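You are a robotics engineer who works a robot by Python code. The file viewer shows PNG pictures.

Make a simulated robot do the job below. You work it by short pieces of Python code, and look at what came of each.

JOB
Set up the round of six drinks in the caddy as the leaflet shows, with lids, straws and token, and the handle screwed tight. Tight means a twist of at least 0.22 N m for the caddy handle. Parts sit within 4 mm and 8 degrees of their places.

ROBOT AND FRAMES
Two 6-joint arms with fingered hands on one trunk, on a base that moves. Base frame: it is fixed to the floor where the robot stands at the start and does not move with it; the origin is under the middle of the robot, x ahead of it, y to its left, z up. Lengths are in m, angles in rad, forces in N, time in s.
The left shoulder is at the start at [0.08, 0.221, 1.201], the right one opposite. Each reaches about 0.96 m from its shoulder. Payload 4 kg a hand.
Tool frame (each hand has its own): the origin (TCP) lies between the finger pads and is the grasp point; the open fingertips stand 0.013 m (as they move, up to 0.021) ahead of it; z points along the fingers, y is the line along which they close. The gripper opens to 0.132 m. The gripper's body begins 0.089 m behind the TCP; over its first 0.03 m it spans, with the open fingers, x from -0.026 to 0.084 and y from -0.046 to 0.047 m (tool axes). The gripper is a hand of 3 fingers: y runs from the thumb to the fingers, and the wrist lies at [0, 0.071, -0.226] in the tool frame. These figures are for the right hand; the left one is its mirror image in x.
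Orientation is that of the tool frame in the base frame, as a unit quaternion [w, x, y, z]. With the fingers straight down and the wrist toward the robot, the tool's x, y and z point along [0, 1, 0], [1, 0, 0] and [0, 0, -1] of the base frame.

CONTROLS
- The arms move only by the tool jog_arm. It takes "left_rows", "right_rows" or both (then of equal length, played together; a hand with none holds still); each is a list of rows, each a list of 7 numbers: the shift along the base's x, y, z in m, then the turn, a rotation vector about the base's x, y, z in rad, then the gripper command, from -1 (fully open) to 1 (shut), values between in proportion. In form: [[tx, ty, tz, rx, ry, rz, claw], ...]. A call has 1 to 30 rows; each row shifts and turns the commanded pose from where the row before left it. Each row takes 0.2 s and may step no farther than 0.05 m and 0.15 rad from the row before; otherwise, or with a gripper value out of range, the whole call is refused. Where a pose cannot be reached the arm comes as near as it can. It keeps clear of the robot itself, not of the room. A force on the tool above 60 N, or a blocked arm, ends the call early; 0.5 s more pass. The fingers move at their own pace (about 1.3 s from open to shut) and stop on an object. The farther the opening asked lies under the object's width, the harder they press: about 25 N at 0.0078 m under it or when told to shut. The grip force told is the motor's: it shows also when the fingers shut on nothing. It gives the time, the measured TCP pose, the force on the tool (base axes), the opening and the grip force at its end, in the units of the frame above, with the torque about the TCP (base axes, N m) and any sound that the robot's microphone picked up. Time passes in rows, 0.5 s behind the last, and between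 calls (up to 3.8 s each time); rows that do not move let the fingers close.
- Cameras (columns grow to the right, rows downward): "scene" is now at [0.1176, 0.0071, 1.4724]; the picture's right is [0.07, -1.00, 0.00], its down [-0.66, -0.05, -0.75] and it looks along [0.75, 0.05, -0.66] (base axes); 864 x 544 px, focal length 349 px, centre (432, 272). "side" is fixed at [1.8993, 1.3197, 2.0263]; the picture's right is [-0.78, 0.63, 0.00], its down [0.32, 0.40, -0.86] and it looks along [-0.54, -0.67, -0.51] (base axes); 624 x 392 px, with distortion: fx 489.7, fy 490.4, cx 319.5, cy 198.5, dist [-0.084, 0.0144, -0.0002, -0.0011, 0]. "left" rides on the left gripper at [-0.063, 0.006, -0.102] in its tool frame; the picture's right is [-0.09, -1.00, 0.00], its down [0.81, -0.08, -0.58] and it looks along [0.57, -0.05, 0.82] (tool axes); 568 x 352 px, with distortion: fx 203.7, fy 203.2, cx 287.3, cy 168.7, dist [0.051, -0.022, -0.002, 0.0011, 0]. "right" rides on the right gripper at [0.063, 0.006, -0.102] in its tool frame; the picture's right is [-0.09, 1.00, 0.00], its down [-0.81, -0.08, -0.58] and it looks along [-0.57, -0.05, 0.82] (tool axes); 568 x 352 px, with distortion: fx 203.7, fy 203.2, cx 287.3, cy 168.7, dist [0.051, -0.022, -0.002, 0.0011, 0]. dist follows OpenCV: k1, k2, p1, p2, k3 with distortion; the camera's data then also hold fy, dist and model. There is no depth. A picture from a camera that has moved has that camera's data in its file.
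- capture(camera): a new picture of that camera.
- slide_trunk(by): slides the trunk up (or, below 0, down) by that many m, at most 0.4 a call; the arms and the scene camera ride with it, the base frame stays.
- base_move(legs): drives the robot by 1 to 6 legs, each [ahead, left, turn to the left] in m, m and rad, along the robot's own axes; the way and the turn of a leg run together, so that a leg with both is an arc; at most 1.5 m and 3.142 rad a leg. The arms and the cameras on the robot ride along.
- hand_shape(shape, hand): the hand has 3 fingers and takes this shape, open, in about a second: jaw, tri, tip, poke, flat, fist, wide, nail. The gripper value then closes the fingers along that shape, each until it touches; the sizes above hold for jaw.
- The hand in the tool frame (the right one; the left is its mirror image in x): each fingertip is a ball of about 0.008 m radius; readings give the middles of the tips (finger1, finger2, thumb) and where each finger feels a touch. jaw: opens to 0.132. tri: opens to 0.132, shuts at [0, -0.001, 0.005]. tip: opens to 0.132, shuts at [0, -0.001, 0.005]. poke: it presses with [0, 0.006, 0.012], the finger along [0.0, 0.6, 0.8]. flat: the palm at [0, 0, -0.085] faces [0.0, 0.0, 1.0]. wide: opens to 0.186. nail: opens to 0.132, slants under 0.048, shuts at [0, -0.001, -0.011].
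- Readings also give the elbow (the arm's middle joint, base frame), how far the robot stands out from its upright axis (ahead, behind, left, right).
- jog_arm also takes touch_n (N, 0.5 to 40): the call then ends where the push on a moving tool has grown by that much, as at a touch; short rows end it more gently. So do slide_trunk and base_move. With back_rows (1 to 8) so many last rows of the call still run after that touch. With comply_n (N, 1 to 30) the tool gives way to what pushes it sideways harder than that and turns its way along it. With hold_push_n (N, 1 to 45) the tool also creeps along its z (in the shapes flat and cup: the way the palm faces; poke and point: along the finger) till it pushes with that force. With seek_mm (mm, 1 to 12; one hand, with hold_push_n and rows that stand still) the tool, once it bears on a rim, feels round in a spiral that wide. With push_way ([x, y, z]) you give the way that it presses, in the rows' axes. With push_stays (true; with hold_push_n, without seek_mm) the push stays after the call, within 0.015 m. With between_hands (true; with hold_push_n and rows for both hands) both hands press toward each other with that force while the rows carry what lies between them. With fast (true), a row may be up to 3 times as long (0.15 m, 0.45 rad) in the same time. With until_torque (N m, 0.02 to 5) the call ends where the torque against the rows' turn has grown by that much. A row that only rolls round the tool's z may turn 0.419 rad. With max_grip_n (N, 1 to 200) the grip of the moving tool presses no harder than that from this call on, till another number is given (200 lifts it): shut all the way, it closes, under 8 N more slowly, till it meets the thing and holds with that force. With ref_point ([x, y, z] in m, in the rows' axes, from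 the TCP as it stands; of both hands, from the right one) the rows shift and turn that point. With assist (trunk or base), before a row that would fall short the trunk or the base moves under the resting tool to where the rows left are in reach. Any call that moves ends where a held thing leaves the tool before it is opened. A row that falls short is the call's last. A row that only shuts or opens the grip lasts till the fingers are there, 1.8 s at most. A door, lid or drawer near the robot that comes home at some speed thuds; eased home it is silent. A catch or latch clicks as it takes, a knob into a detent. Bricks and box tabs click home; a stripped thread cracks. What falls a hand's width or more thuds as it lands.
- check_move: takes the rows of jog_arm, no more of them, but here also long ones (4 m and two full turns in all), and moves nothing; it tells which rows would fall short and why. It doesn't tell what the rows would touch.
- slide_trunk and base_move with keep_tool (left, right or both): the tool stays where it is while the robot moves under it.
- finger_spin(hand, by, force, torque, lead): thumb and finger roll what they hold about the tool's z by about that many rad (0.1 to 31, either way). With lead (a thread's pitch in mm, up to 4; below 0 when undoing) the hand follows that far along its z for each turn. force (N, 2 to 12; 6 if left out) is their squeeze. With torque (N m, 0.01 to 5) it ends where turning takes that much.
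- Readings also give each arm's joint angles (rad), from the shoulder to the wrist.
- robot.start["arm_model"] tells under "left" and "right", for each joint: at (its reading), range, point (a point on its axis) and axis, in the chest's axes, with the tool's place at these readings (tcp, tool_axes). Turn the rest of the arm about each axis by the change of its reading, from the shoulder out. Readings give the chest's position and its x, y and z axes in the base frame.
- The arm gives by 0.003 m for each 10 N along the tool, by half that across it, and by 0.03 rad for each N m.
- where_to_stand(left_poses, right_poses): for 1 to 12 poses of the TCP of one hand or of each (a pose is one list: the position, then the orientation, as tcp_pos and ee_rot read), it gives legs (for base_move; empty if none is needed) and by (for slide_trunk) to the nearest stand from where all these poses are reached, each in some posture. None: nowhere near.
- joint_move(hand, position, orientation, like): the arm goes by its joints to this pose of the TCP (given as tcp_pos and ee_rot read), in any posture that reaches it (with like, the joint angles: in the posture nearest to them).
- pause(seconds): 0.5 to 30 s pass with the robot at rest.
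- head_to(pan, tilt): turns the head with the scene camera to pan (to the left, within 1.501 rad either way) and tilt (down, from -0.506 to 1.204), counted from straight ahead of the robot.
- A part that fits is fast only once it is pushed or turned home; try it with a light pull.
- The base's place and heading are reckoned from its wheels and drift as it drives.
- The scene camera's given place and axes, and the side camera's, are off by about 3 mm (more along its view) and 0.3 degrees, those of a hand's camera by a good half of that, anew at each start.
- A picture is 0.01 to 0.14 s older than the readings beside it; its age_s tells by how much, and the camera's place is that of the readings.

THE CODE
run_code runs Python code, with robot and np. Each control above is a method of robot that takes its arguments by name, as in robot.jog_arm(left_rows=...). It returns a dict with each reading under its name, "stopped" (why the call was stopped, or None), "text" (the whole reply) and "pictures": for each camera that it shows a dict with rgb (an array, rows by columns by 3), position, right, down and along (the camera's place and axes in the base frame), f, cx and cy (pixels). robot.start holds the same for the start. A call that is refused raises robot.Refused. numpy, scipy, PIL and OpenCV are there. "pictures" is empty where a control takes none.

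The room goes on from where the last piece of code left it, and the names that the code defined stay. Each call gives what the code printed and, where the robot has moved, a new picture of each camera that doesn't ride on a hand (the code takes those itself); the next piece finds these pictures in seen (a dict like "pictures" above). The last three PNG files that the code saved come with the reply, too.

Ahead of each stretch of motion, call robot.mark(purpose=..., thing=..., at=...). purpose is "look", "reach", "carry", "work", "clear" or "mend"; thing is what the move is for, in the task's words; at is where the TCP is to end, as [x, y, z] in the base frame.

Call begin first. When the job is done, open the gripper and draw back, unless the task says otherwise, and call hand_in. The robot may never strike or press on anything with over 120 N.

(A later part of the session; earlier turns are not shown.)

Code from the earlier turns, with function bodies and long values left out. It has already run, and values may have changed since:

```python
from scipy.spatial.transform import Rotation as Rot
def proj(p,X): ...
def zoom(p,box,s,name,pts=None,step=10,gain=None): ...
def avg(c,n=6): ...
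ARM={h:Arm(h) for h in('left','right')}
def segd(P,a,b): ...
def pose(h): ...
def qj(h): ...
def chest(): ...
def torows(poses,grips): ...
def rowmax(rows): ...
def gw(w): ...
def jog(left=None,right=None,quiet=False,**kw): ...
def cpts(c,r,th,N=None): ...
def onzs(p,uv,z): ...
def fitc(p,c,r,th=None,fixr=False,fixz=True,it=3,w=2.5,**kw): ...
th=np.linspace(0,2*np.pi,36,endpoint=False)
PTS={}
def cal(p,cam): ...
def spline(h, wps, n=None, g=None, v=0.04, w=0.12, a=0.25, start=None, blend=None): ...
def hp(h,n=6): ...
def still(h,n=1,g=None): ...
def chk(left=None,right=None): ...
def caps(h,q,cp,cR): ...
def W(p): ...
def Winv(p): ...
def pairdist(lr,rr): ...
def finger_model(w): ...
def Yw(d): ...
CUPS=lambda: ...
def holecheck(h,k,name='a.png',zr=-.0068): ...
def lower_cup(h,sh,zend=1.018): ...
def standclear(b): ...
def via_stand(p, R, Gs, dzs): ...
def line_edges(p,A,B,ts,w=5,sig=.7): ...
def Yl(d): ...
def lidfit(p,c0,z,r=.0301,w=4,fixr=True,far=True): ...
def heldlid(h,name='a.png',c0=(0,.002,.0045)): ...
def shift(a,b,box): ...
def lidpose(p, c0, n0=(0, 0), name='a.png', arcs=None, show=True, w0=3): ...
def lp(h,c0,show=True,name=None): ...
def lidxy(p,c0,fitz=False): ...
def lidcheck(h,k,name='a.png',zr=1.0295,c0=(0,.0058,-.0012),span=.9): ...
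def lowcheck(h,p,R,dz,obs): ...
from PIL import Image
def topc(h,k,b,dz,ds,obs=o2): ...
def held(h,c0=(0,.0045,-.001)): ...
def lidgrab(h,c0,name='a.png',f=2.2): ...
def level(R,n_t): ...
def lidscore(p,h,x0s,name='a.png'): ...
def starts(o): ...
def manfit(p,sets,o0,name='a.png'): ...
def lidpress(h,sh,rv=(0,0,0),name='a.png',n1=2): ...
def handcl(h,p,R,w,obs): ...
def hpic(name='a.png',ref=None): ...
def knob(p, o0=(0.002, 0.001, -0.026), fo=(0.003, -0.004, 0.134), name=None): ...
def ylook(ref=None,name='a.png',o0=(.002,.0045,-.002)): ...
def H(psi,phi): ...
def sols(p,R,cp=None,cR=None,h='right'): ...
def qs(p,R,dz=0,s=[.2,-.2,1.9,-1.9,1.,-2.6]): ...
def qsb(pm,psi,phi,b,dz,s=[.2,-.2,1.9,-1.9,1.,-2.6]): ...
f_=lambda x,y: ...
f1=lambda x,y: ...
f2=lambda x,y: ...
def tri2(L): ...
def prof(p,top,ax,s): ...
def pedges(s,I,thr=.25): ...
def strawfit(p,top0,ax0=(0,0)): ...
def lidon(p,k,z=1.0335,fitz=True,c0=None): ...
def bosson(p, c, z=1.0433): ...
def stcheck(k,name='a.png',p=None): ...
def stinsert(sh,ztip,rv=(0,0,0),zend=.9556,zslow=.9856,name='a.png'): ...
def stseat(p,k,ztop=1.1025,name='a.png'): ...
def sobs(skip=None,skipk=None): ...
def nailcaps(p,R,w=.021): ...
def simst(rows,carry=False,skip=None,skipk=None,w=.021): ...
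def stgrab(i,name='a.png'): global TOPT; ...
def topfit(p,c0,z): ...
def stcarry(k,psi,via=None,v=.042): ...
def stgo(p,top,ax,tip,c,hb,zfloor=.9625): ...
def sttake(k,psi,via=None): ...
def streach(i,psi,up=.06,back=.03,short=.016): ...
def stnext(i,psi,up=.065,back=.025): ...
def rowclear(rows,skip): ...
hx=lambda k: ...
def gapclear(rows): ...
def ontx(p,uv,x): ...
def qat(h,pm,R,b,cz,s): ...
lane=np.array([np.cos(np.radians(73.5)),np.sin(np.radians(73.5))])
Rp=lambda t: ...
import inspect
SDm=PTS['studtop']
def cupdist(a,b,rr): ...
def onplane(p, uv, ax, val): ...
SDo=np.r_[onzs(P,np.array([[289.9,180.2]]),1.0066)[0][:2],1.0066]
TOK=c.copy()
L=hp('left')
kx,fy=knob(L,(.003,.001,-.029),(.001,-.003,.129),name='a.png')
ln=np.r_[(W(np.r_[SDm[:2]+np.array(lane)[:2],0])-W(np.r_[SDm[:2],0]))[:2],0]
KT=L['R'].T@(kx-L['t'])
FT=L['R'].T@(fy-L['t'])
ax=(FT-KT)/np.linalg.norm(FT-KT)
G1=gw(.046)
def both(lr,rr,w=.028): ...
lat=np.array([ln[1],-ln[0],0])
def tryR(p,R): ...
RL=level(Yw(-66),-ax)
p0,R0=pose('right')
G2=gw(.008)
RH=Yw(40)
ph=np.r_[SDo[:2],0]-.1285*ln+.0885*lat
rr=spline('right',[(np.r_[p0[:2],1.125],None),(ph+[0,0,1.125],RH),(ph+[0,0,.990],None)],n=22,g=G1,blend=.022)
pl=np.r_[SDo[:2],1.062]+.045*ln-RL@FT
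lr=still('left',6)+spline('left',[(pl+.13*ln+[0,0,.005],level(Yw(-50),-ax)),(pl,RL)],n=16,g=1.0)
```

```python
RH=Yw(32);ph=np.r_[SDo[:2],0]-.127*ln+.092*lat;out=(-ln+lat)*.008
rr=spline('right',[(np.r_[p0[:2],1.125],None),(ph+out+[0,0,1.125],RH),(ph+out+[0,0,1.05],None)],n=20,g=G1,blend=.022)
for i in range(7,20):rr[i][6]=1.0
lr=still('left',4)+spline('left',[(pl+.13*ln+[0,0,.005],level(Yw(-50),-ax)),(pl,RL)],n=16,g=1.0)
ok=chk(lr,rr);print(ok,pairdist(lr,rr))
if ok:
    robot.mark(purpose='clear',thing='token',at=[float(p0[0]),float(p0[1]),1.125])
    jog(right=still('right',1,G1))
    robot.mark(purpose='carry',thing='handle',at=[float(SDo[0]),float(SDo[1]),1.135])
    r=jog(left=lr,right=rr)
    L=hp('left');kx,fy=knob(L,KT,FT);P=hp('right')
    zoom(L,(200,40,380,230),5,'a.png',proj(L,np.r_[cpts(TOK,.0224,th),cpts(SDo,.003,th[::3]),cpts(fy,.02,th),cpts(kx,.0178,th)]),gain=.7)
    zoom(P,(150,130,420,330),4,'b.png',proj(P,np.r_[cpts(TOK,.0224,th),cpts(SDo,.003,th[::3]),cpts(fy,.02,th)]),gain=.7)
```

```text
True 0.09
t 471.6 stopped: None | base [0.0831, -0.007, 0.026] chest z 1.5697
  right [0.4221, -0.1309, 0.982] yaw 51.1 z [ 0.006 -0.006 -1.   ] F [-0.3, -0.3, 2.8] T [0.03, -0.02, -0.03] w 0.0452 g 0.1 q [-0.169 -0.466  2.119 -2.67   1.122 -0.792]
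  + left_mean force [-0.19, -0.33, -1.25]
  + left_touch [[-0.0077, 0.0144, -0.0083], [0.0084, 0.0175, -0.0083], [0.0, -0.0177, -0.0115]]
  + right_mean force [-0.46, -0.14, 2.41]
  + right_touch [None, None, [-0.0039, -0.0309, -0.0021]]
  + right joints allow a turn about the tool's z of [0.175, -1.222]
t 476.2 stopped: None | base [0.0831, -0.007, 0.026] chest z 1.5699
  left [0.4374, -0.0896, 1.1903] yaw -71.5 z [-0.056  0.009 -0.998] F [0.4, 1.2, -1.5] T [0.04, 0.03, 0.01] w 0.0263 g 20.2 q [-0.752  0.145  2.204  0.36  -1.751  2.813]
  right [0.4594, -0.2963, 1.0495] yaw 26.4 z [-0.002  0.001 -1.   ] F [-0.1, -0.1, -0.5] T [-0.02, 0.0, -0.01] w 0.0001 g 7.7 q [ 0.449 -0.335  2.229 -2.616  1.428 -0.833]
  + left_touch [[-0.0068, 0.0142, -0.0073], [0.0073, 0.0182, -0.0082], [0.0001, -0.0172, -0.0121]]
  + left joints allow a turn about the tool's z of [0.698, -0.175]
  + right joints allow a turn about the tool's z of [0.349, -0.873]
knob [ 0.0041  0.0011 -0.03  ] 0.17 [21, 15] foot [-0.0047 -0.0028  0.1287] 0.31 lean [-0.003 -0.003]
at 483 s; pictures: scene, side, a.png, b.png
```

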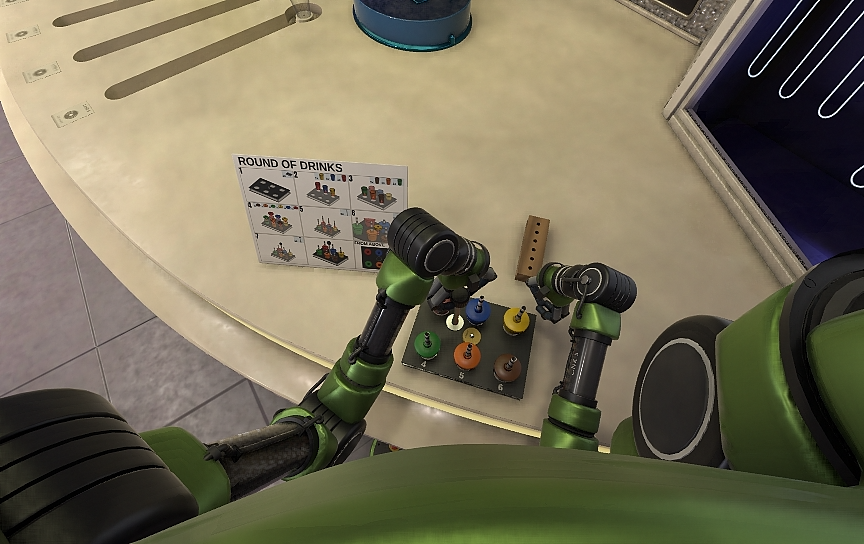

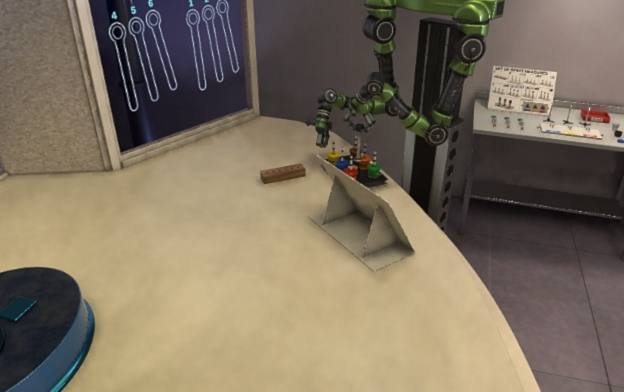

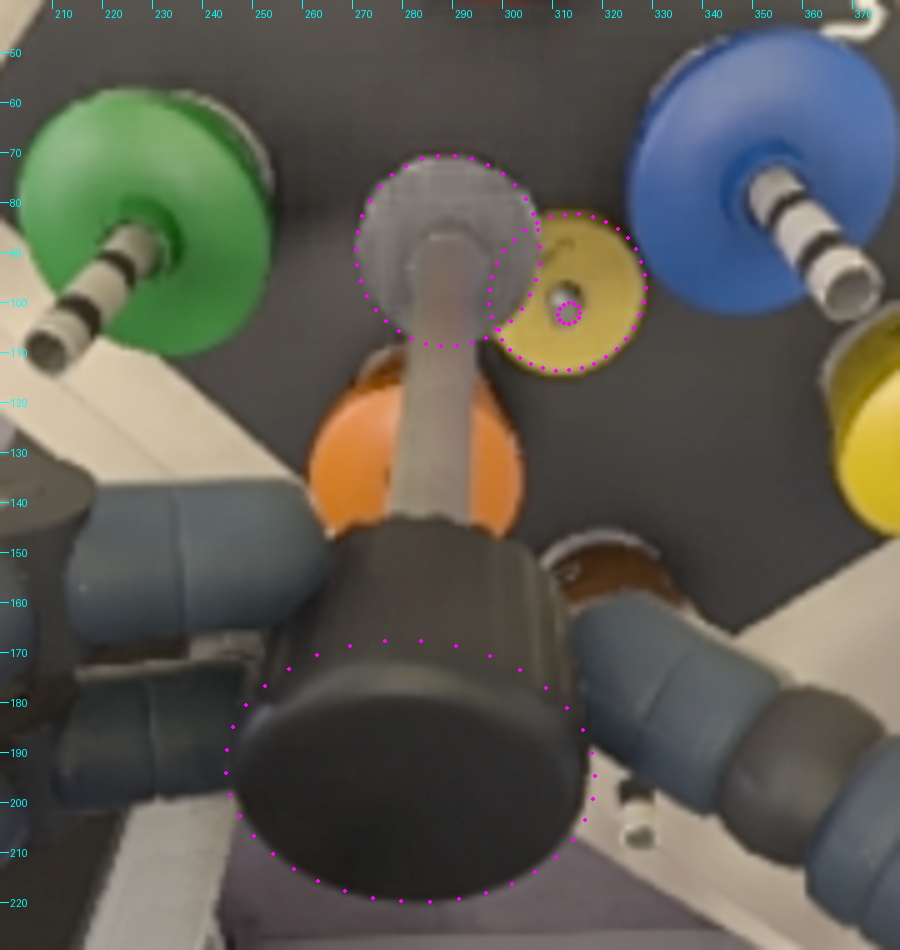

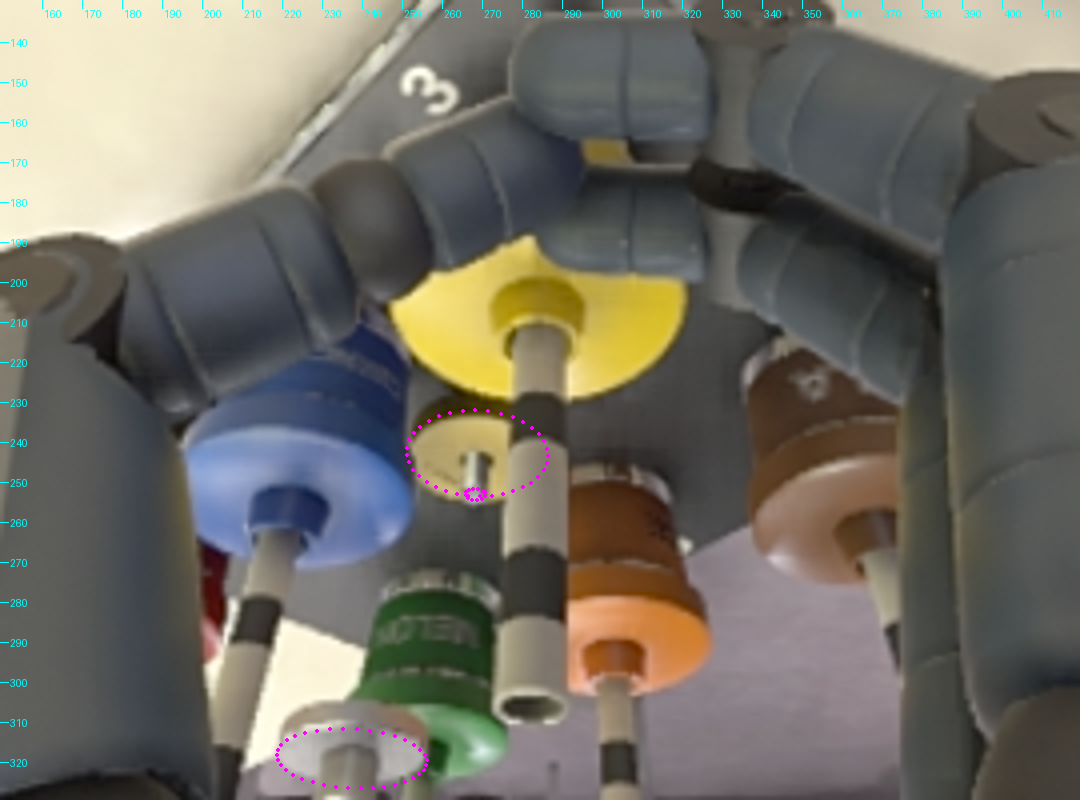

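```python
print(kx,fy,L['t'])
zoom(P,(205,290,275,345),14,'a.png',proj(P,np.r_[cpts(fy,.02,th),cpts(fy-[0,0,.004],.02,th),cpts(fy-[0,0,.008],.02,th)]),gain=.8)
ct,rt,e,E=fitc(L,TOK,.0224,th=np.linspace(0,2*np.pi,72,endpoint=False),w=2,fixr=True);print('token by left',ct,e)
zoom(L,(262,62,338,122),13,'b.png',proj(L,np.r_[cpts(ct,.0224,th),cpts(SDo,.003,th[::3]),cpts(fy,.02,th)]),gain=.8)
S=avg('scene');Sc=cal(S,'scene');zoom(S,(420,260,510,360),10,'c.png',proj(Sc,np.r_[cpts(TOK,.0224,th),cpts(fy,.02,th),cpts(kx,.0178,th)]),gain=.7)
```

```text
[ 0.4351 -0.0897  1.2214] [ 0.4356 -0.0892  1.0624] [ 0.4376 -0.0891  1.1912]
token by left [ 0.4183 -0.1322  0.9933] 0.2983151730357979
at 487 s; pictures: a.png, b.png, c.png
```

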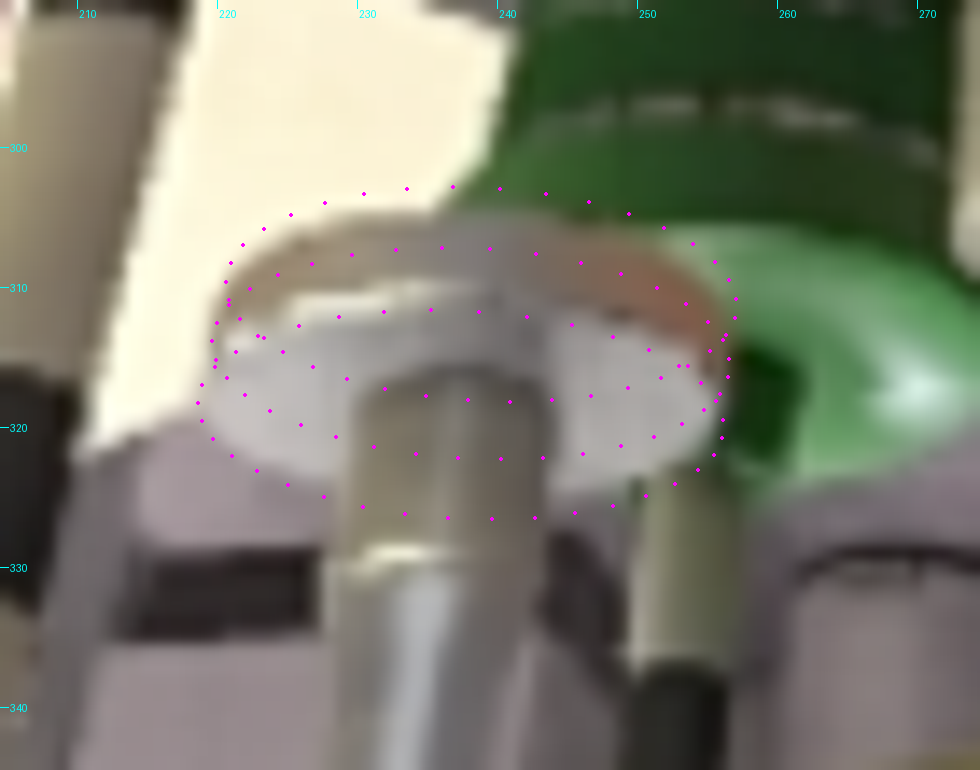

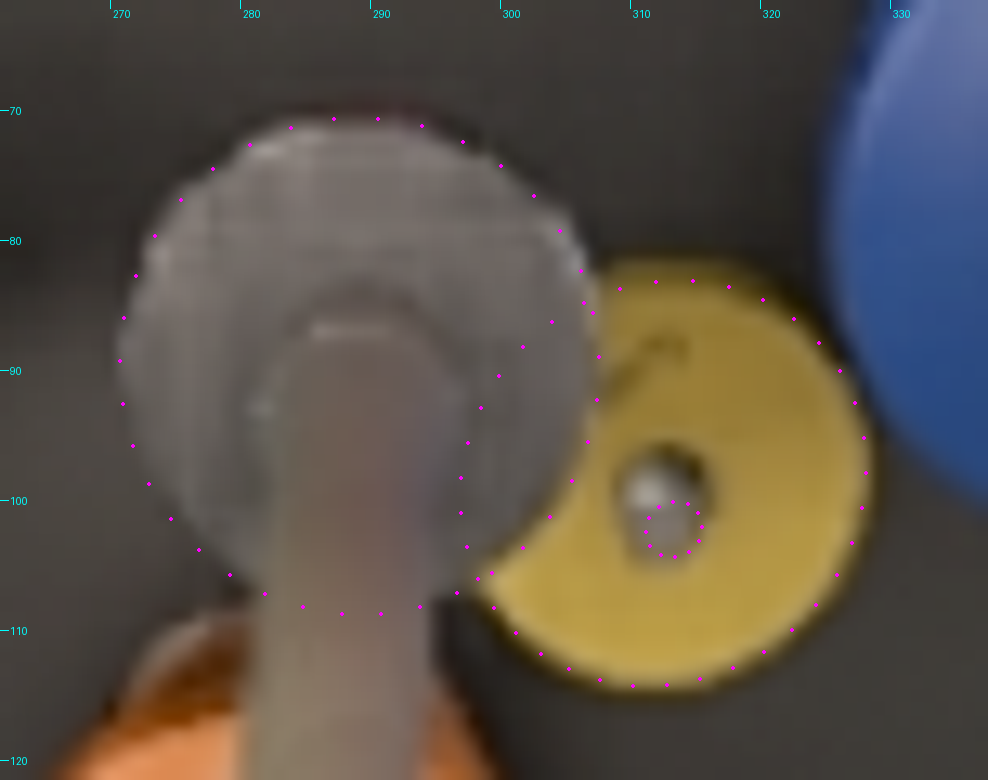

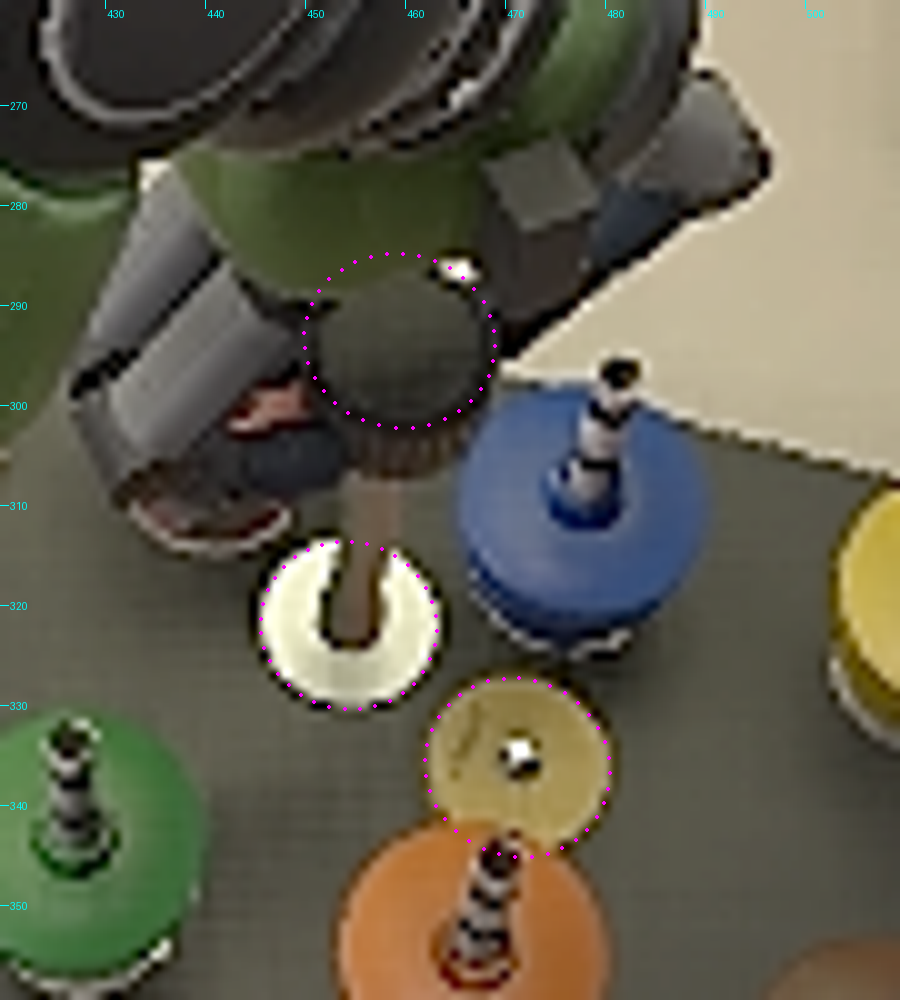

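```python
sL=onzs(L,np.array([[312.6,102.5]]),1.0066)[0];print(sL)
tgt=(sL[:2]+ct[:2])/2
p0,R0=pose('left');d=np.r_[tgt-fy[:2],-.0445];print(d)
rows=spline('left',[(p0+[d[0],d[1],-.012],None),(p0+d,None)],n=8,g=1.0,blend=.012)
r=jog(left=rows)
L=hp('left');kx,fy=knob(L,KT,FT);P=hp('right');print(kx,fy,tgt)
zoom(L,(255,58,325,125),14,'a.png',proj(L,np.r_[cpts(np.r_[tgt,.9933],.0224,th),cpts(fy,.02,th)]),gain=.8)
zoom(P,(235,215,305,290),13,'b.png',proj(P,np.r_[cpts(TOK,.0224,th),cpts(fy-[0,0,.0065],.02,th)]),gain=.8)
```

```text
[ 0.4184 -0.1314  1.0066]
[-0.0173 -0.0427 -0.0445]
t 491.7 stopped: None | base [0.0831, -0.007, 0.026] chest z 1.5699
  left [0.4229, -0.1327, 1.1456] yaw -71.5 z [-0.056  0.009 -0.998] F [-0.1, 0.0, -0.1] T [0.01, -0.02, 0.0] w 0.0263 g 20.1 q [-0.866  0.115  2.086  0.288 -1.581  2.85 ]
  + left_touch [[-0.0067, 0.0145, -0.009], [0.0078, 0.0181, -0.0075], [0.0003, -0.0168, -0.0119]]
  + left joints allow a turn about the tool's z of [1.047, -0.175]
knob [ 0.0039  0.0011 -0.0301] 0.2 [21, 14] foot [-0.0043 -0.0031  0.1286] 0.37 lean [-0.001 -0.001]
[ 0.4181 -0.1329  1.176 ] [ 0.4183 -0.1328  1.017 ] [ 0.4184 -0.1318]
at 499 s; pictures: scene, side, a.png, b.png
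```

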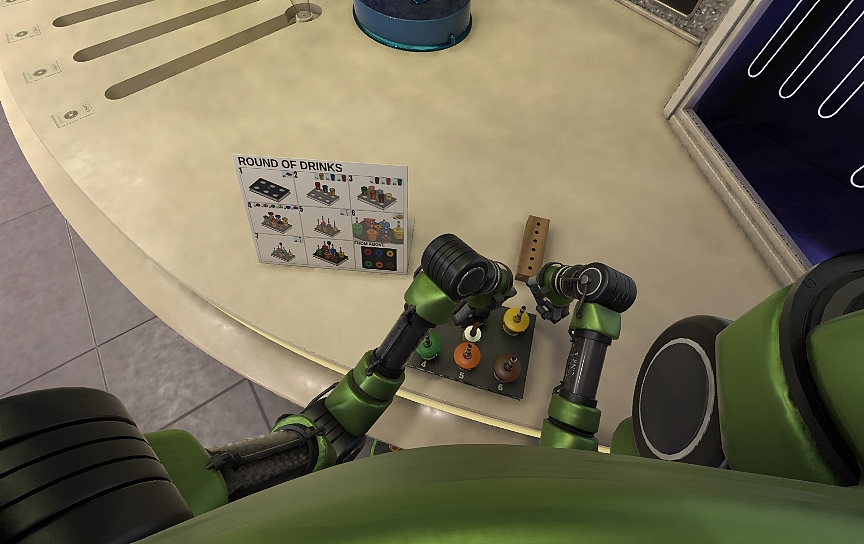

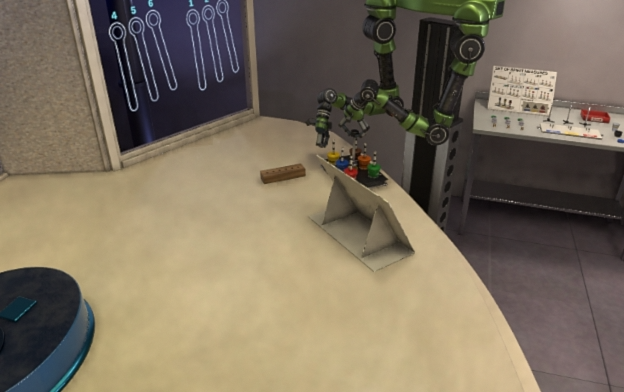

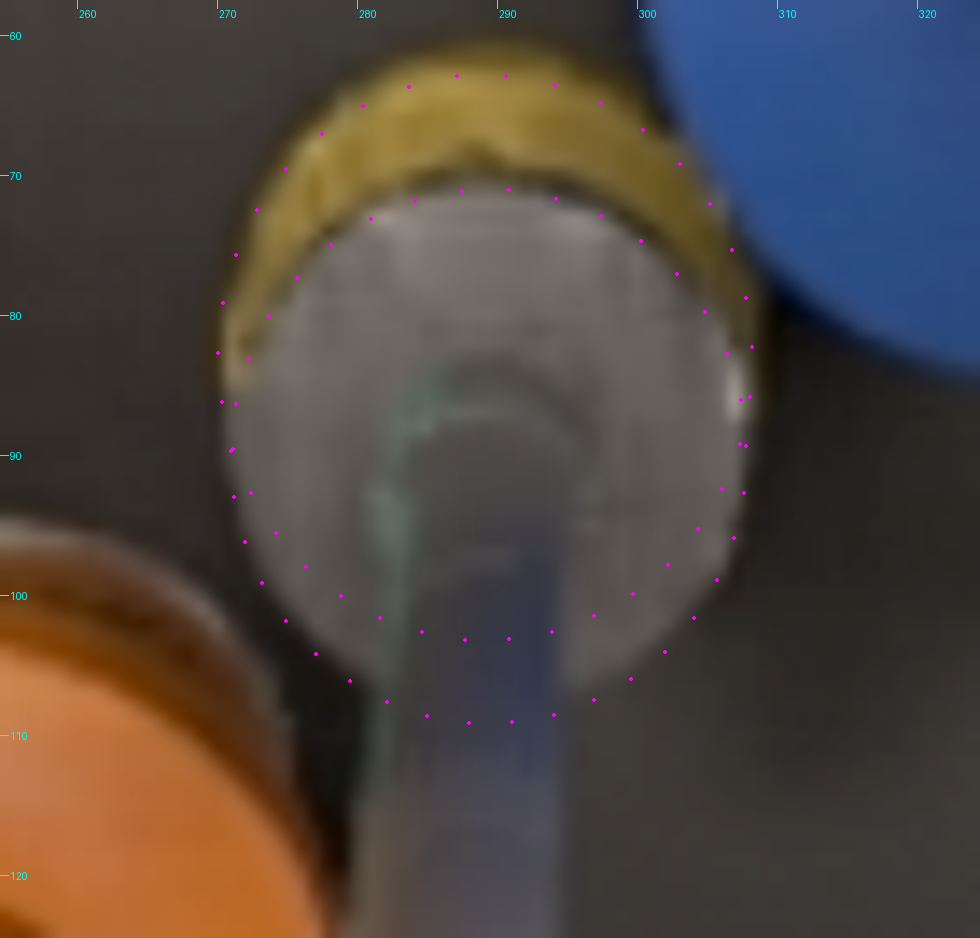

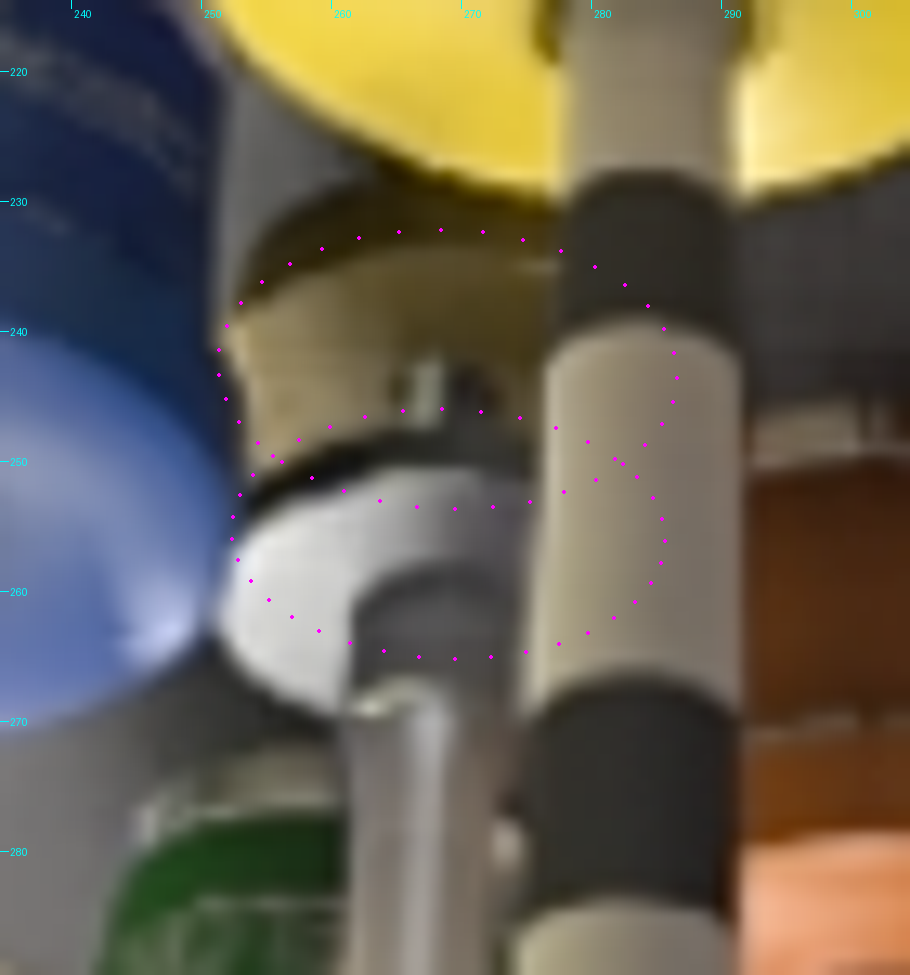

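```python
rows=[[0,.0005,-.002,0,0,0,1.0]]+[[0,0,-.002,0,0,0,1.0]]*9
r=jog(left=rows,touch_n=3.0);print(r['text'])
L=hp('left');kx,fy=knob(L,KT,FT);P=hp('right');print(kx,fy,tgt)
zoom(L,(255,58,325,125),14,'a.png',proj(L,np.r_[cpts(np.r_[tgt,.9933],.0224,th),cpts(fy,.02,th)]),gain=.8)
zoom(P,(235,215,305,290),13,'b.png',proj(P,np.r_[cpts(TOK,.0224,th),cpts(fy-[0,0,.0065],.02,th)]),gain=.8)
```

```text
t 502.8 stopped: stopped in row 8 (left hand): the force on the tool changed by as much as was asked; the commanded pose now lies on the row's line, as far along as the tool got | base [0.0832, -0.007, 0.027] chest z 1.5693
  left [0.4224, -0.1326, 1.1333] yaw -71.3 z [-0.058  0.009 -0.998] F [4.2, 1.1, -1.0] T [0.01, 0.09, 0.01] w 0.0263 g 20.0 q [-0.862  0.101  2.066  0.29  -1.55   2.838]
  + left_touch [[-0.0076, 0.0145, -0.0087], [0.0082, 0.0185, -0.0071], [-0.0001, -0.0171, -0.0123]]
  + left joints allow a turn about the tool's z of [1.047, -0.175]
  + stopped in row 8 (left hand) the force on the tool changed by as much as was asked; the commanded pose now lies on the row's line, as far along as the tool got
clock: 502.8
left_tcp_pos: [0.4224, -0.1326, 1.1333]
left_ee_rot: [-0.028, -0.163, 0.986, 0.009]
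left_force: [4.2, 1.1, -1.0]
left_torque: [0.01, 0.09, 0.01]
left_width: 0.0263
left_grasp_force: 20.0
left_shape: nail
left_fingertips: [[-0.0118, 0.0186, -0.0108], [0.0115, 0.0233, -0.0123], [-0.0005, -0.0234, -0.0119]]
left_touch: [[-0.0076, 0.0145, -0.0087], [0.0082, 0.0185, -0.0071], [-0.0001, -0.0171, -0.0123]]
left_joint angles: [-0.862, 0.101, 0.0, 2.066, 0.29, -1.55, 2.838]
left_elbow: [0.2077, 0.1604, 1.2006]
right_tcp_pos: [0.4602, -0.2962, 1.0491]
right_ee_rot: [0.0, 0.85, -0.527, -0.001]
right_force: [0.0, -0.2, -0.6]
right_torque: [-0.03, -0.01, 0.0]
right_width: 0.0001
right_grasp_force: 7.0
right_shape: nail
right_fingertips: [[0.0118, 0.0042, -0.012], [-0.0128, 0.0037, -0.0104], [0.0001, -0.0039, -0.0128]]
right_joint angles: [0.449, -0.337, 0.0, 2.231, -2.615, 1.428, -0.834]
right_elbow: [0.0875, -0.1898, 1.2051]
left joints allow a turn about the tool's z of: [1.047, -0.175]
trunk travel left (down, up): [-0.823, 0.017]
robot x, y, heading: [0.0832, -0.007, 0.027]
stands out: [0.433, 0.29, 0.321, 0.391]
chest position: [0.0863, -0.007, 1.5693]
chest axes: [[0.9997, 0.0253, -0.002], [-0.0253, 0.9997, 0.0006], [0.0021, -0.0006, 1.0]]
head pan, tilt: [-0.122, 1.08]
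stopped in row 8 (left hand): the force on the tool changed by as much as was asked; the commanded pose now lies on the row's line, as far along as the tool got
knob [ 0.0036  0.0013 -0.0301] 0.18 [21, 13] foot [-0.0027 -0.0025  0.1287] 0.39 lean [0.014 0.002]
[ 0.4204 -0.1325  1.1644] [ 0.4182 -0.1328  1.0054] [ 0.4184 -0.1318]
at 510 s; pictures: scene, side, a.png, b.png
```

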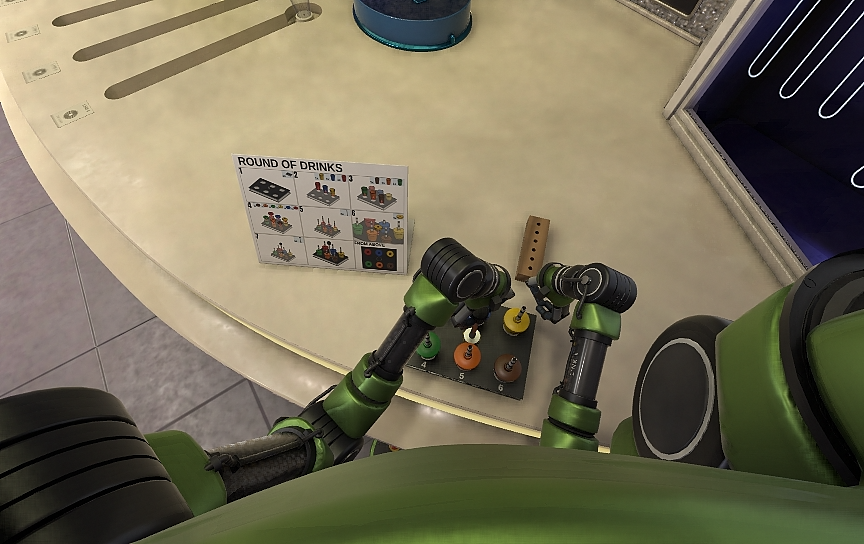

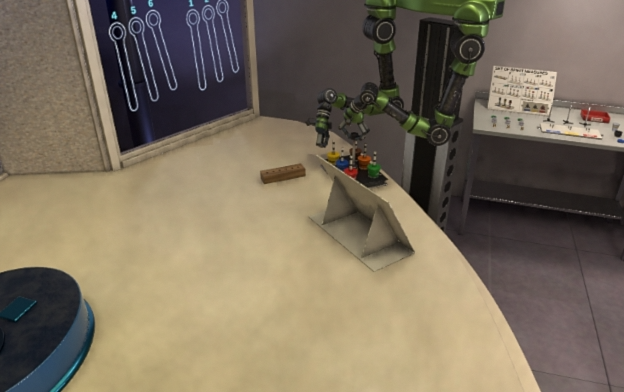

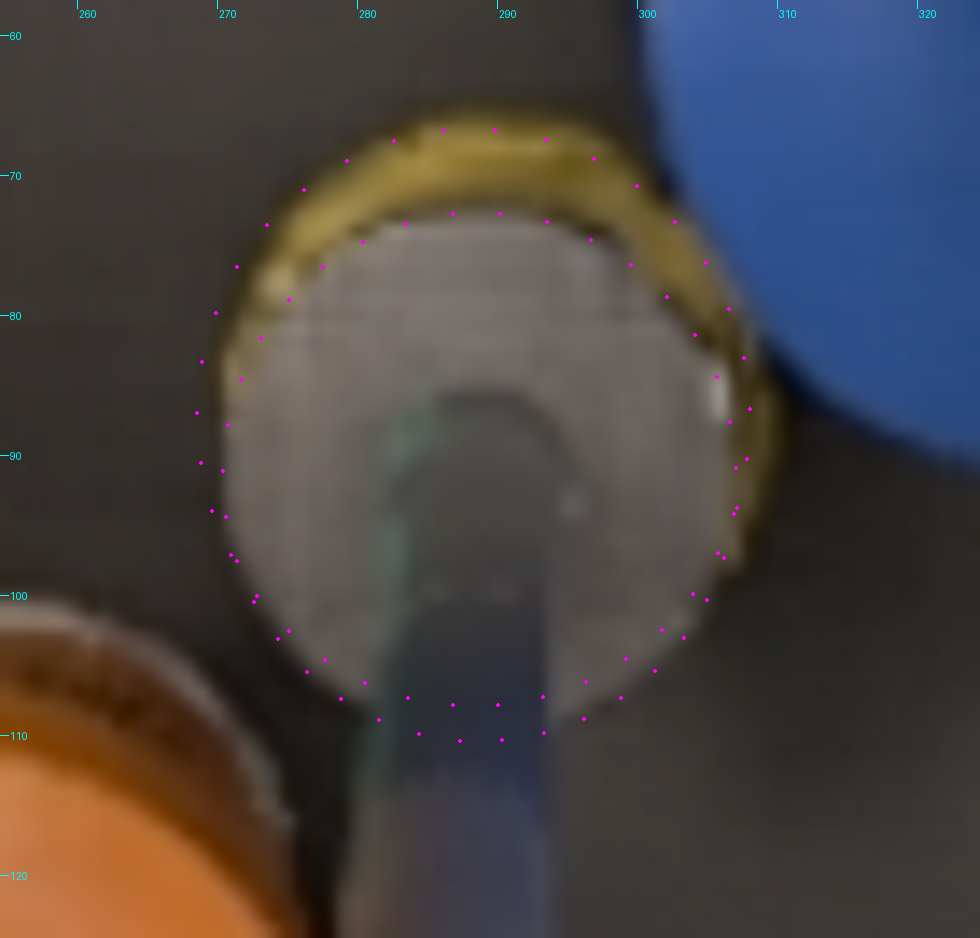

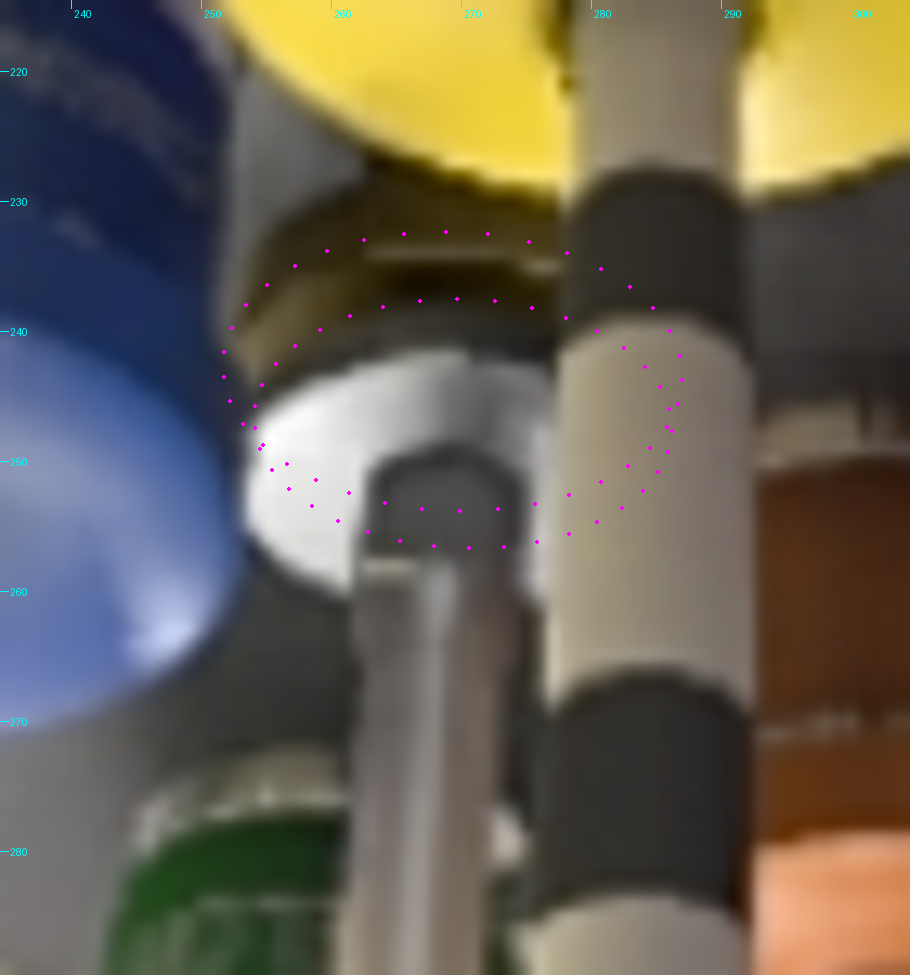

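```python
RHn=pose('right')[1]
tips=np.array([[.012,.004,-.003],[-.0125,.004,-.003],[0,-.004,-.003]])
tp=np.array([np.r_[ph[:2],.982]+RHn@t for t in tips]);print([(round((t-SDo)@ln,4),round((t-SDo)@lat,4)) for t in tp])
edge=np.array([W(PTS['c3'])+u*ln for u in np.linspace(0,.08,9)]+[W(PTS['c3'])-u*lat for u in np.linspace(0,.08,9)])
zoom(P,(200,80,380,240),6,'a.png',proj(P,np.r_[tp,edge]),gain=.7)
print(pose('right')[0],ph)
```

```text
[(np.float64(-0.1379), np.float64(0.0984)), (np.float64(-0.1217), np.float64(0.08)), (np.float64(-0.124), np.float64(0.0947))]
[ 0.4602 -0.2962  1.0491] [ 0.4564 -0.2846  0.    ]
at 510 s; pictures: a.png
```

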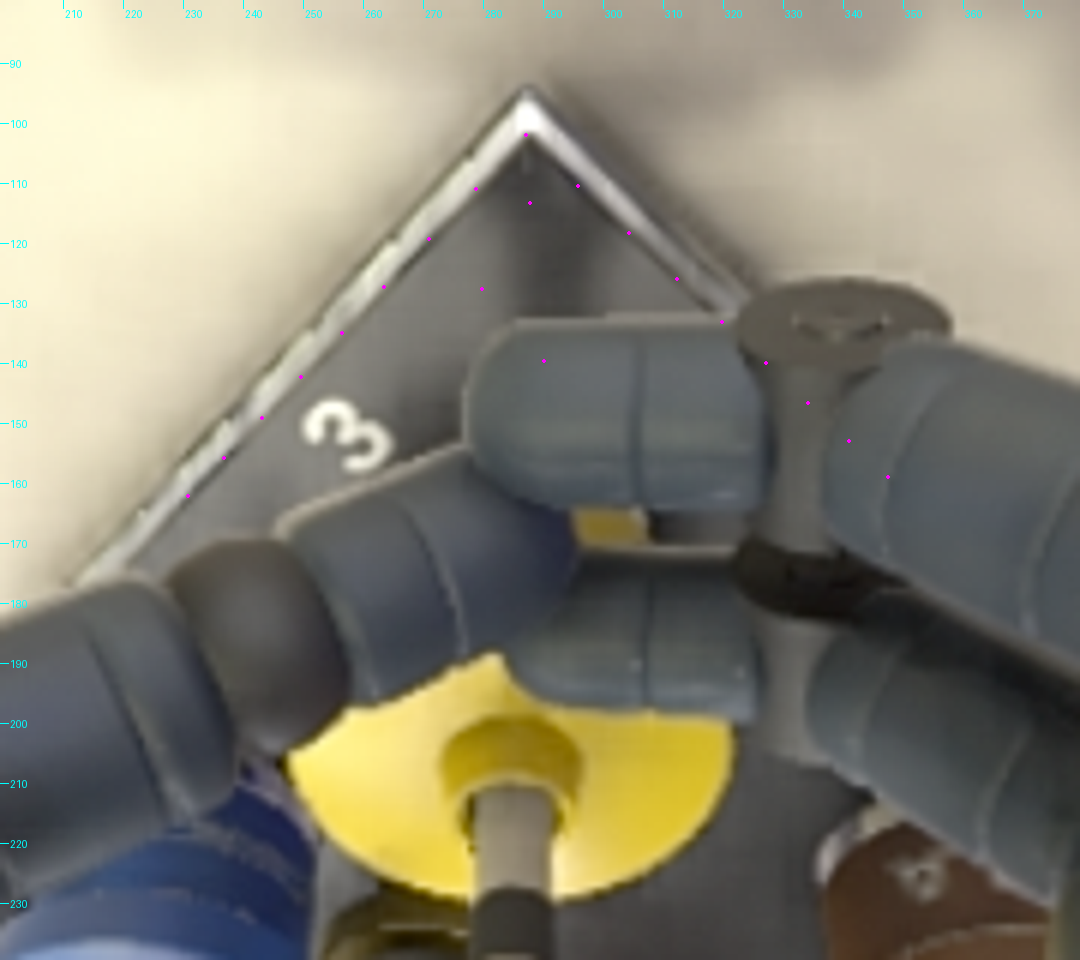

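```python
p0,R0=pose('right');pe=ph+.15*out
robot.mark(purpose='reach',thing='caddy',at=[float(pe[0]),float(pe[1]),.982])
rr=spline('right',[(np.r_[p0[:2],1.008],None),(pe+[0,0,.9865],None)],n=6,g=1.0,blend=.012)
lr=[[.0007,.0002,0,0,0,0,1.0]]*2+still('left',4)
r=jog(left=lr,right=rr)
robot.mark(purpose='work',thing='caddy',at=[float(pe[0]),float(pe[1]),.982])
r=jog(right=still('right',5),hold_push_n=12,push_stays=True);print(r['text'])
L=hp('left');kx,fy=knob(L,KT,FT);P=hp('right');print(kx,fy)
Image.fromarray(P['rgb']).resize((1136,704)).save('b.png')
Image.fromarray(L['rgb']).resize((1136,704)).save('a.png')
```

```text
t 511.8 stopped: None | base [0.0831, -0.007, 0.026] chest z 1.5694
  left [0.4225, -0.1326, 1.1335] yaw -71.3 z [-0.058  0.009 -0.998] F [3.1, 1.2, -3.6] T [-0.01, 0.06, 0.03] w 0.0263 g 19.8 q [-0.86   0.103  2.065  0.29  -1.552  2.838]
  right [0.457, -0.2862, 0.987] yaw 26.4 z [-0.002  0.001 -1.   ] F [-0.1, 0.0, 0.1] T [0.0, -0.03, -0.01] w 0.0001 g 7.1 q [ 0.414 -0.377  2.077 -2.608  1.243 -0.904]
  + left_touch [[-0.0074, 0.0135, -0.0081], [0.0082, 0.0177, -0.007], [0.0001, -0.0169, -0.0117]]
  + left joints allow a turn about the tool's z of [1.047, -0.175]
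  + right joints allow a turn about the tool's z of [0.349, -1.047]
t 513.4 stopped: None | base [0.0831, -0.007, 0.026] chest z 1.5702
  right [0.4577, -0.2854, 0.9796] yaw 26.5 z [ 0.003  0.001 -1.   ] F [1.6, 1.5, 11.3] T [0.01, 0.02, 0.0] w 0.0001 g 6.8 q [ 0.412 -0.374  2.047 -2.601  1.216 -0.918]
  + left_mean force [2.03, 0.52, -2.65]
  + left_touch [[-0.0085, 0.014, -0.0097], [0.0081, 0.0183, -0.007], [0.0, -0.017, -0.0106]]
  + right_mean force [0.51, 0.61, 6.15]
  + right_still pressing with 12
  + right_touch [None, [-0.0094, 0.0015, -0.0095], [-0.0003, 0.0001, -0.0071]]
  + right joints allow a turn about the tool's z of [0.349, -1.222]
clock: 513.4
left_tcp_pos: [0.4215, -0.1306, 1.1352]
left_ee_rot: [-0.029, -0.161, 0.986, 0.008]
left_force: [0.0, 0.2, -1.1]
left_mean force: [2.03, 0.52, -2.65]
left_torque: [0.02, -0.02, -0.01]
left_width: 0.0267
left_grasp_force: 20.4
left_shape: nail
left_fingertips: [[-0.0118, 0.0186, -0.0108], [0.0115, 0.0233, -0.0123], [-0.0002, -0.0221, -0.0126]]
left_touch: [[-0.0085, 0.014, -0.0097], [0.0081, 0.0183, -0.007], [0.0, -0.017, -0.0106]]
left_joint angles: [-0.862, 0.103, 0.0, 2.065, 0.291, -1.552, 2.838]
left_elbow: [0.2077, 0.1604, 1.2006]
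right_tcp_pos: [0.4577, -0.2854, 0.9796]
right_ee_rot: [-0.001, 0.85, -0.526, 0.001]
right_force: [1.6, 1.5, 11.3]
right_mean force: [0.51, 0.61, 6.15]
right_still pressing with: 12
right_torque: [0.01, 0.02, 0.0]
right_width: 0.0001
right_grasp_force: 6.8
right_shape: nail
right_fingertips: [[0.0118, 0.0042, -0.012], [-0.0121, 0.003, -0.0121], [0.0002, -0.0045, -0.0152]]
right_touch: [-, [-0.0094, 0.0015, -0.0095], [-0.0003, 0.0001, -0.0071]]
right_joint angles: [0.412, -0.374, 0.0, 2.047, -2.601, 1.216, -0.918]
right_elbow: [0.072, -0.1879, 1.2074]
right joints allow a turn about the tool's z of: [0.349, -1.222]
trunk travel left (down, up): [-0.823, 0.017]
robot x, y, heading: [0.0831, -0.007, 0.026]
stands out: [0.431, 0.29, 0.322, 0.38]
chest position: [0.083, -0.0068, 1.5702]
chest axes: [[0.9997, 0.0252, -0.0002], [-0.0252, 0.9997, -0.0001], [0.0002, 0.0001, 1.0]]
head pan, tilt: [-0.122, 1.08]
knob [ 0.0038  0.0011 -0.0301] 0.14 [17, 14] foot [-0.0057 -0.0033  0.1285] 0.58 lean [-0.006  0.001]
[ 0.4182 -0.1311  1.166 ] [ 0.4192 -0.1313  1.007 ]
at 513 s; pictures: scene, side, b.png, a.png
```

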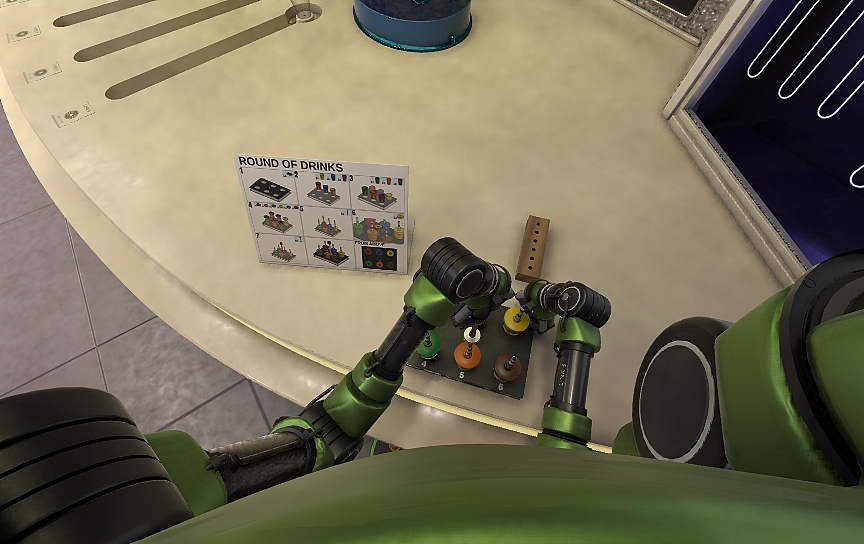

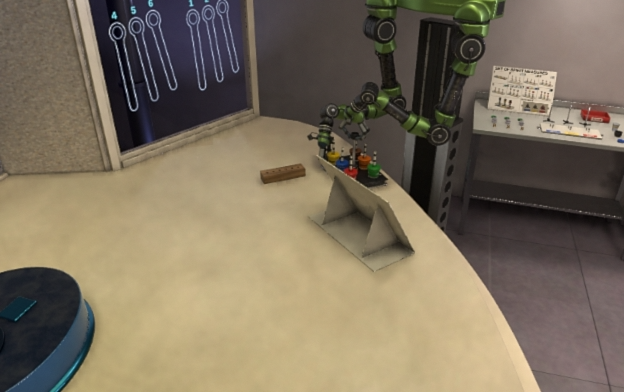

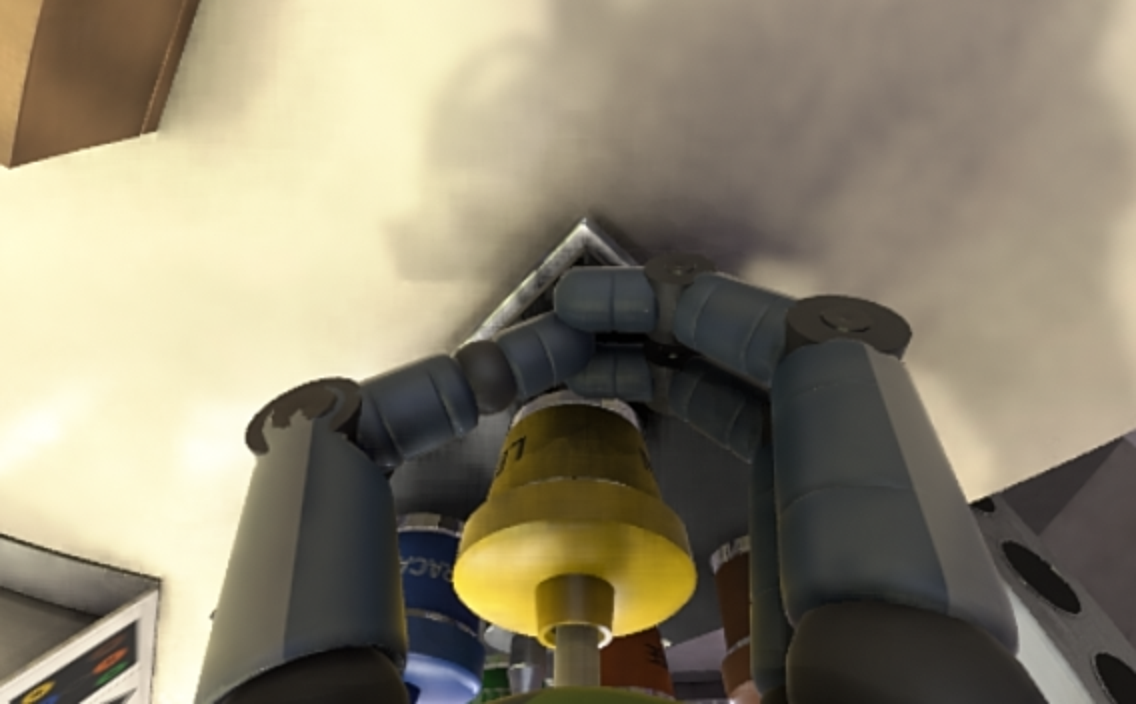

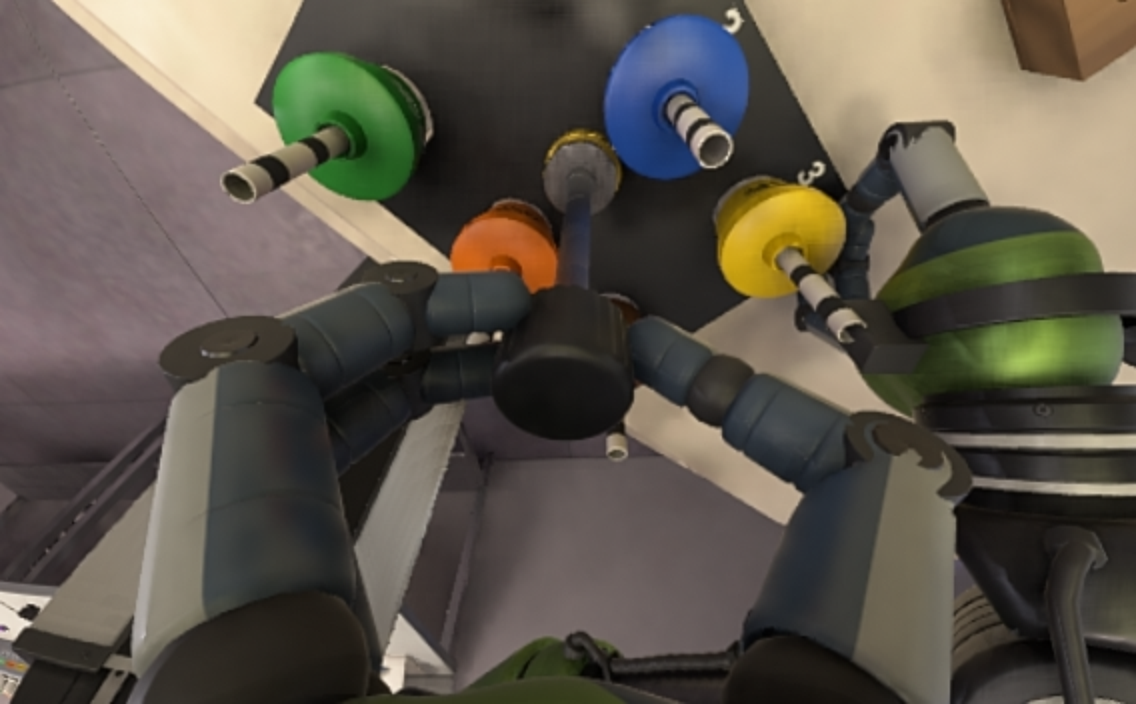

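```python
h3=W(PTS['h3'])
zoom(L,(350,90,490,210),8,'a.png',proj(L,np.r_[cpts(np.r_[h3[:2],1.102],.0045,th[::2]),cpts(np.r_[h3[:2],1.043],.008,th[::2])]),gain=.6)
S=avg('scene');Sc=cal(S,'scene');zoom(S,(490,275,580,355),11,'b.png',proj(Sc,np.r_[cpts(np.r_[h3[:2],1.102],.0045,th[::4]),cpts(np.r_[h3[:2],1.043],.008,th[::4])]),gain=.6)
print(P['R'].T@(np.r_[h3[:2],1.102]-P['t']))
```

```text
[-0.0506 -0.0043 -0.1226]
at 513 s; pictures: a.png, b.png
```

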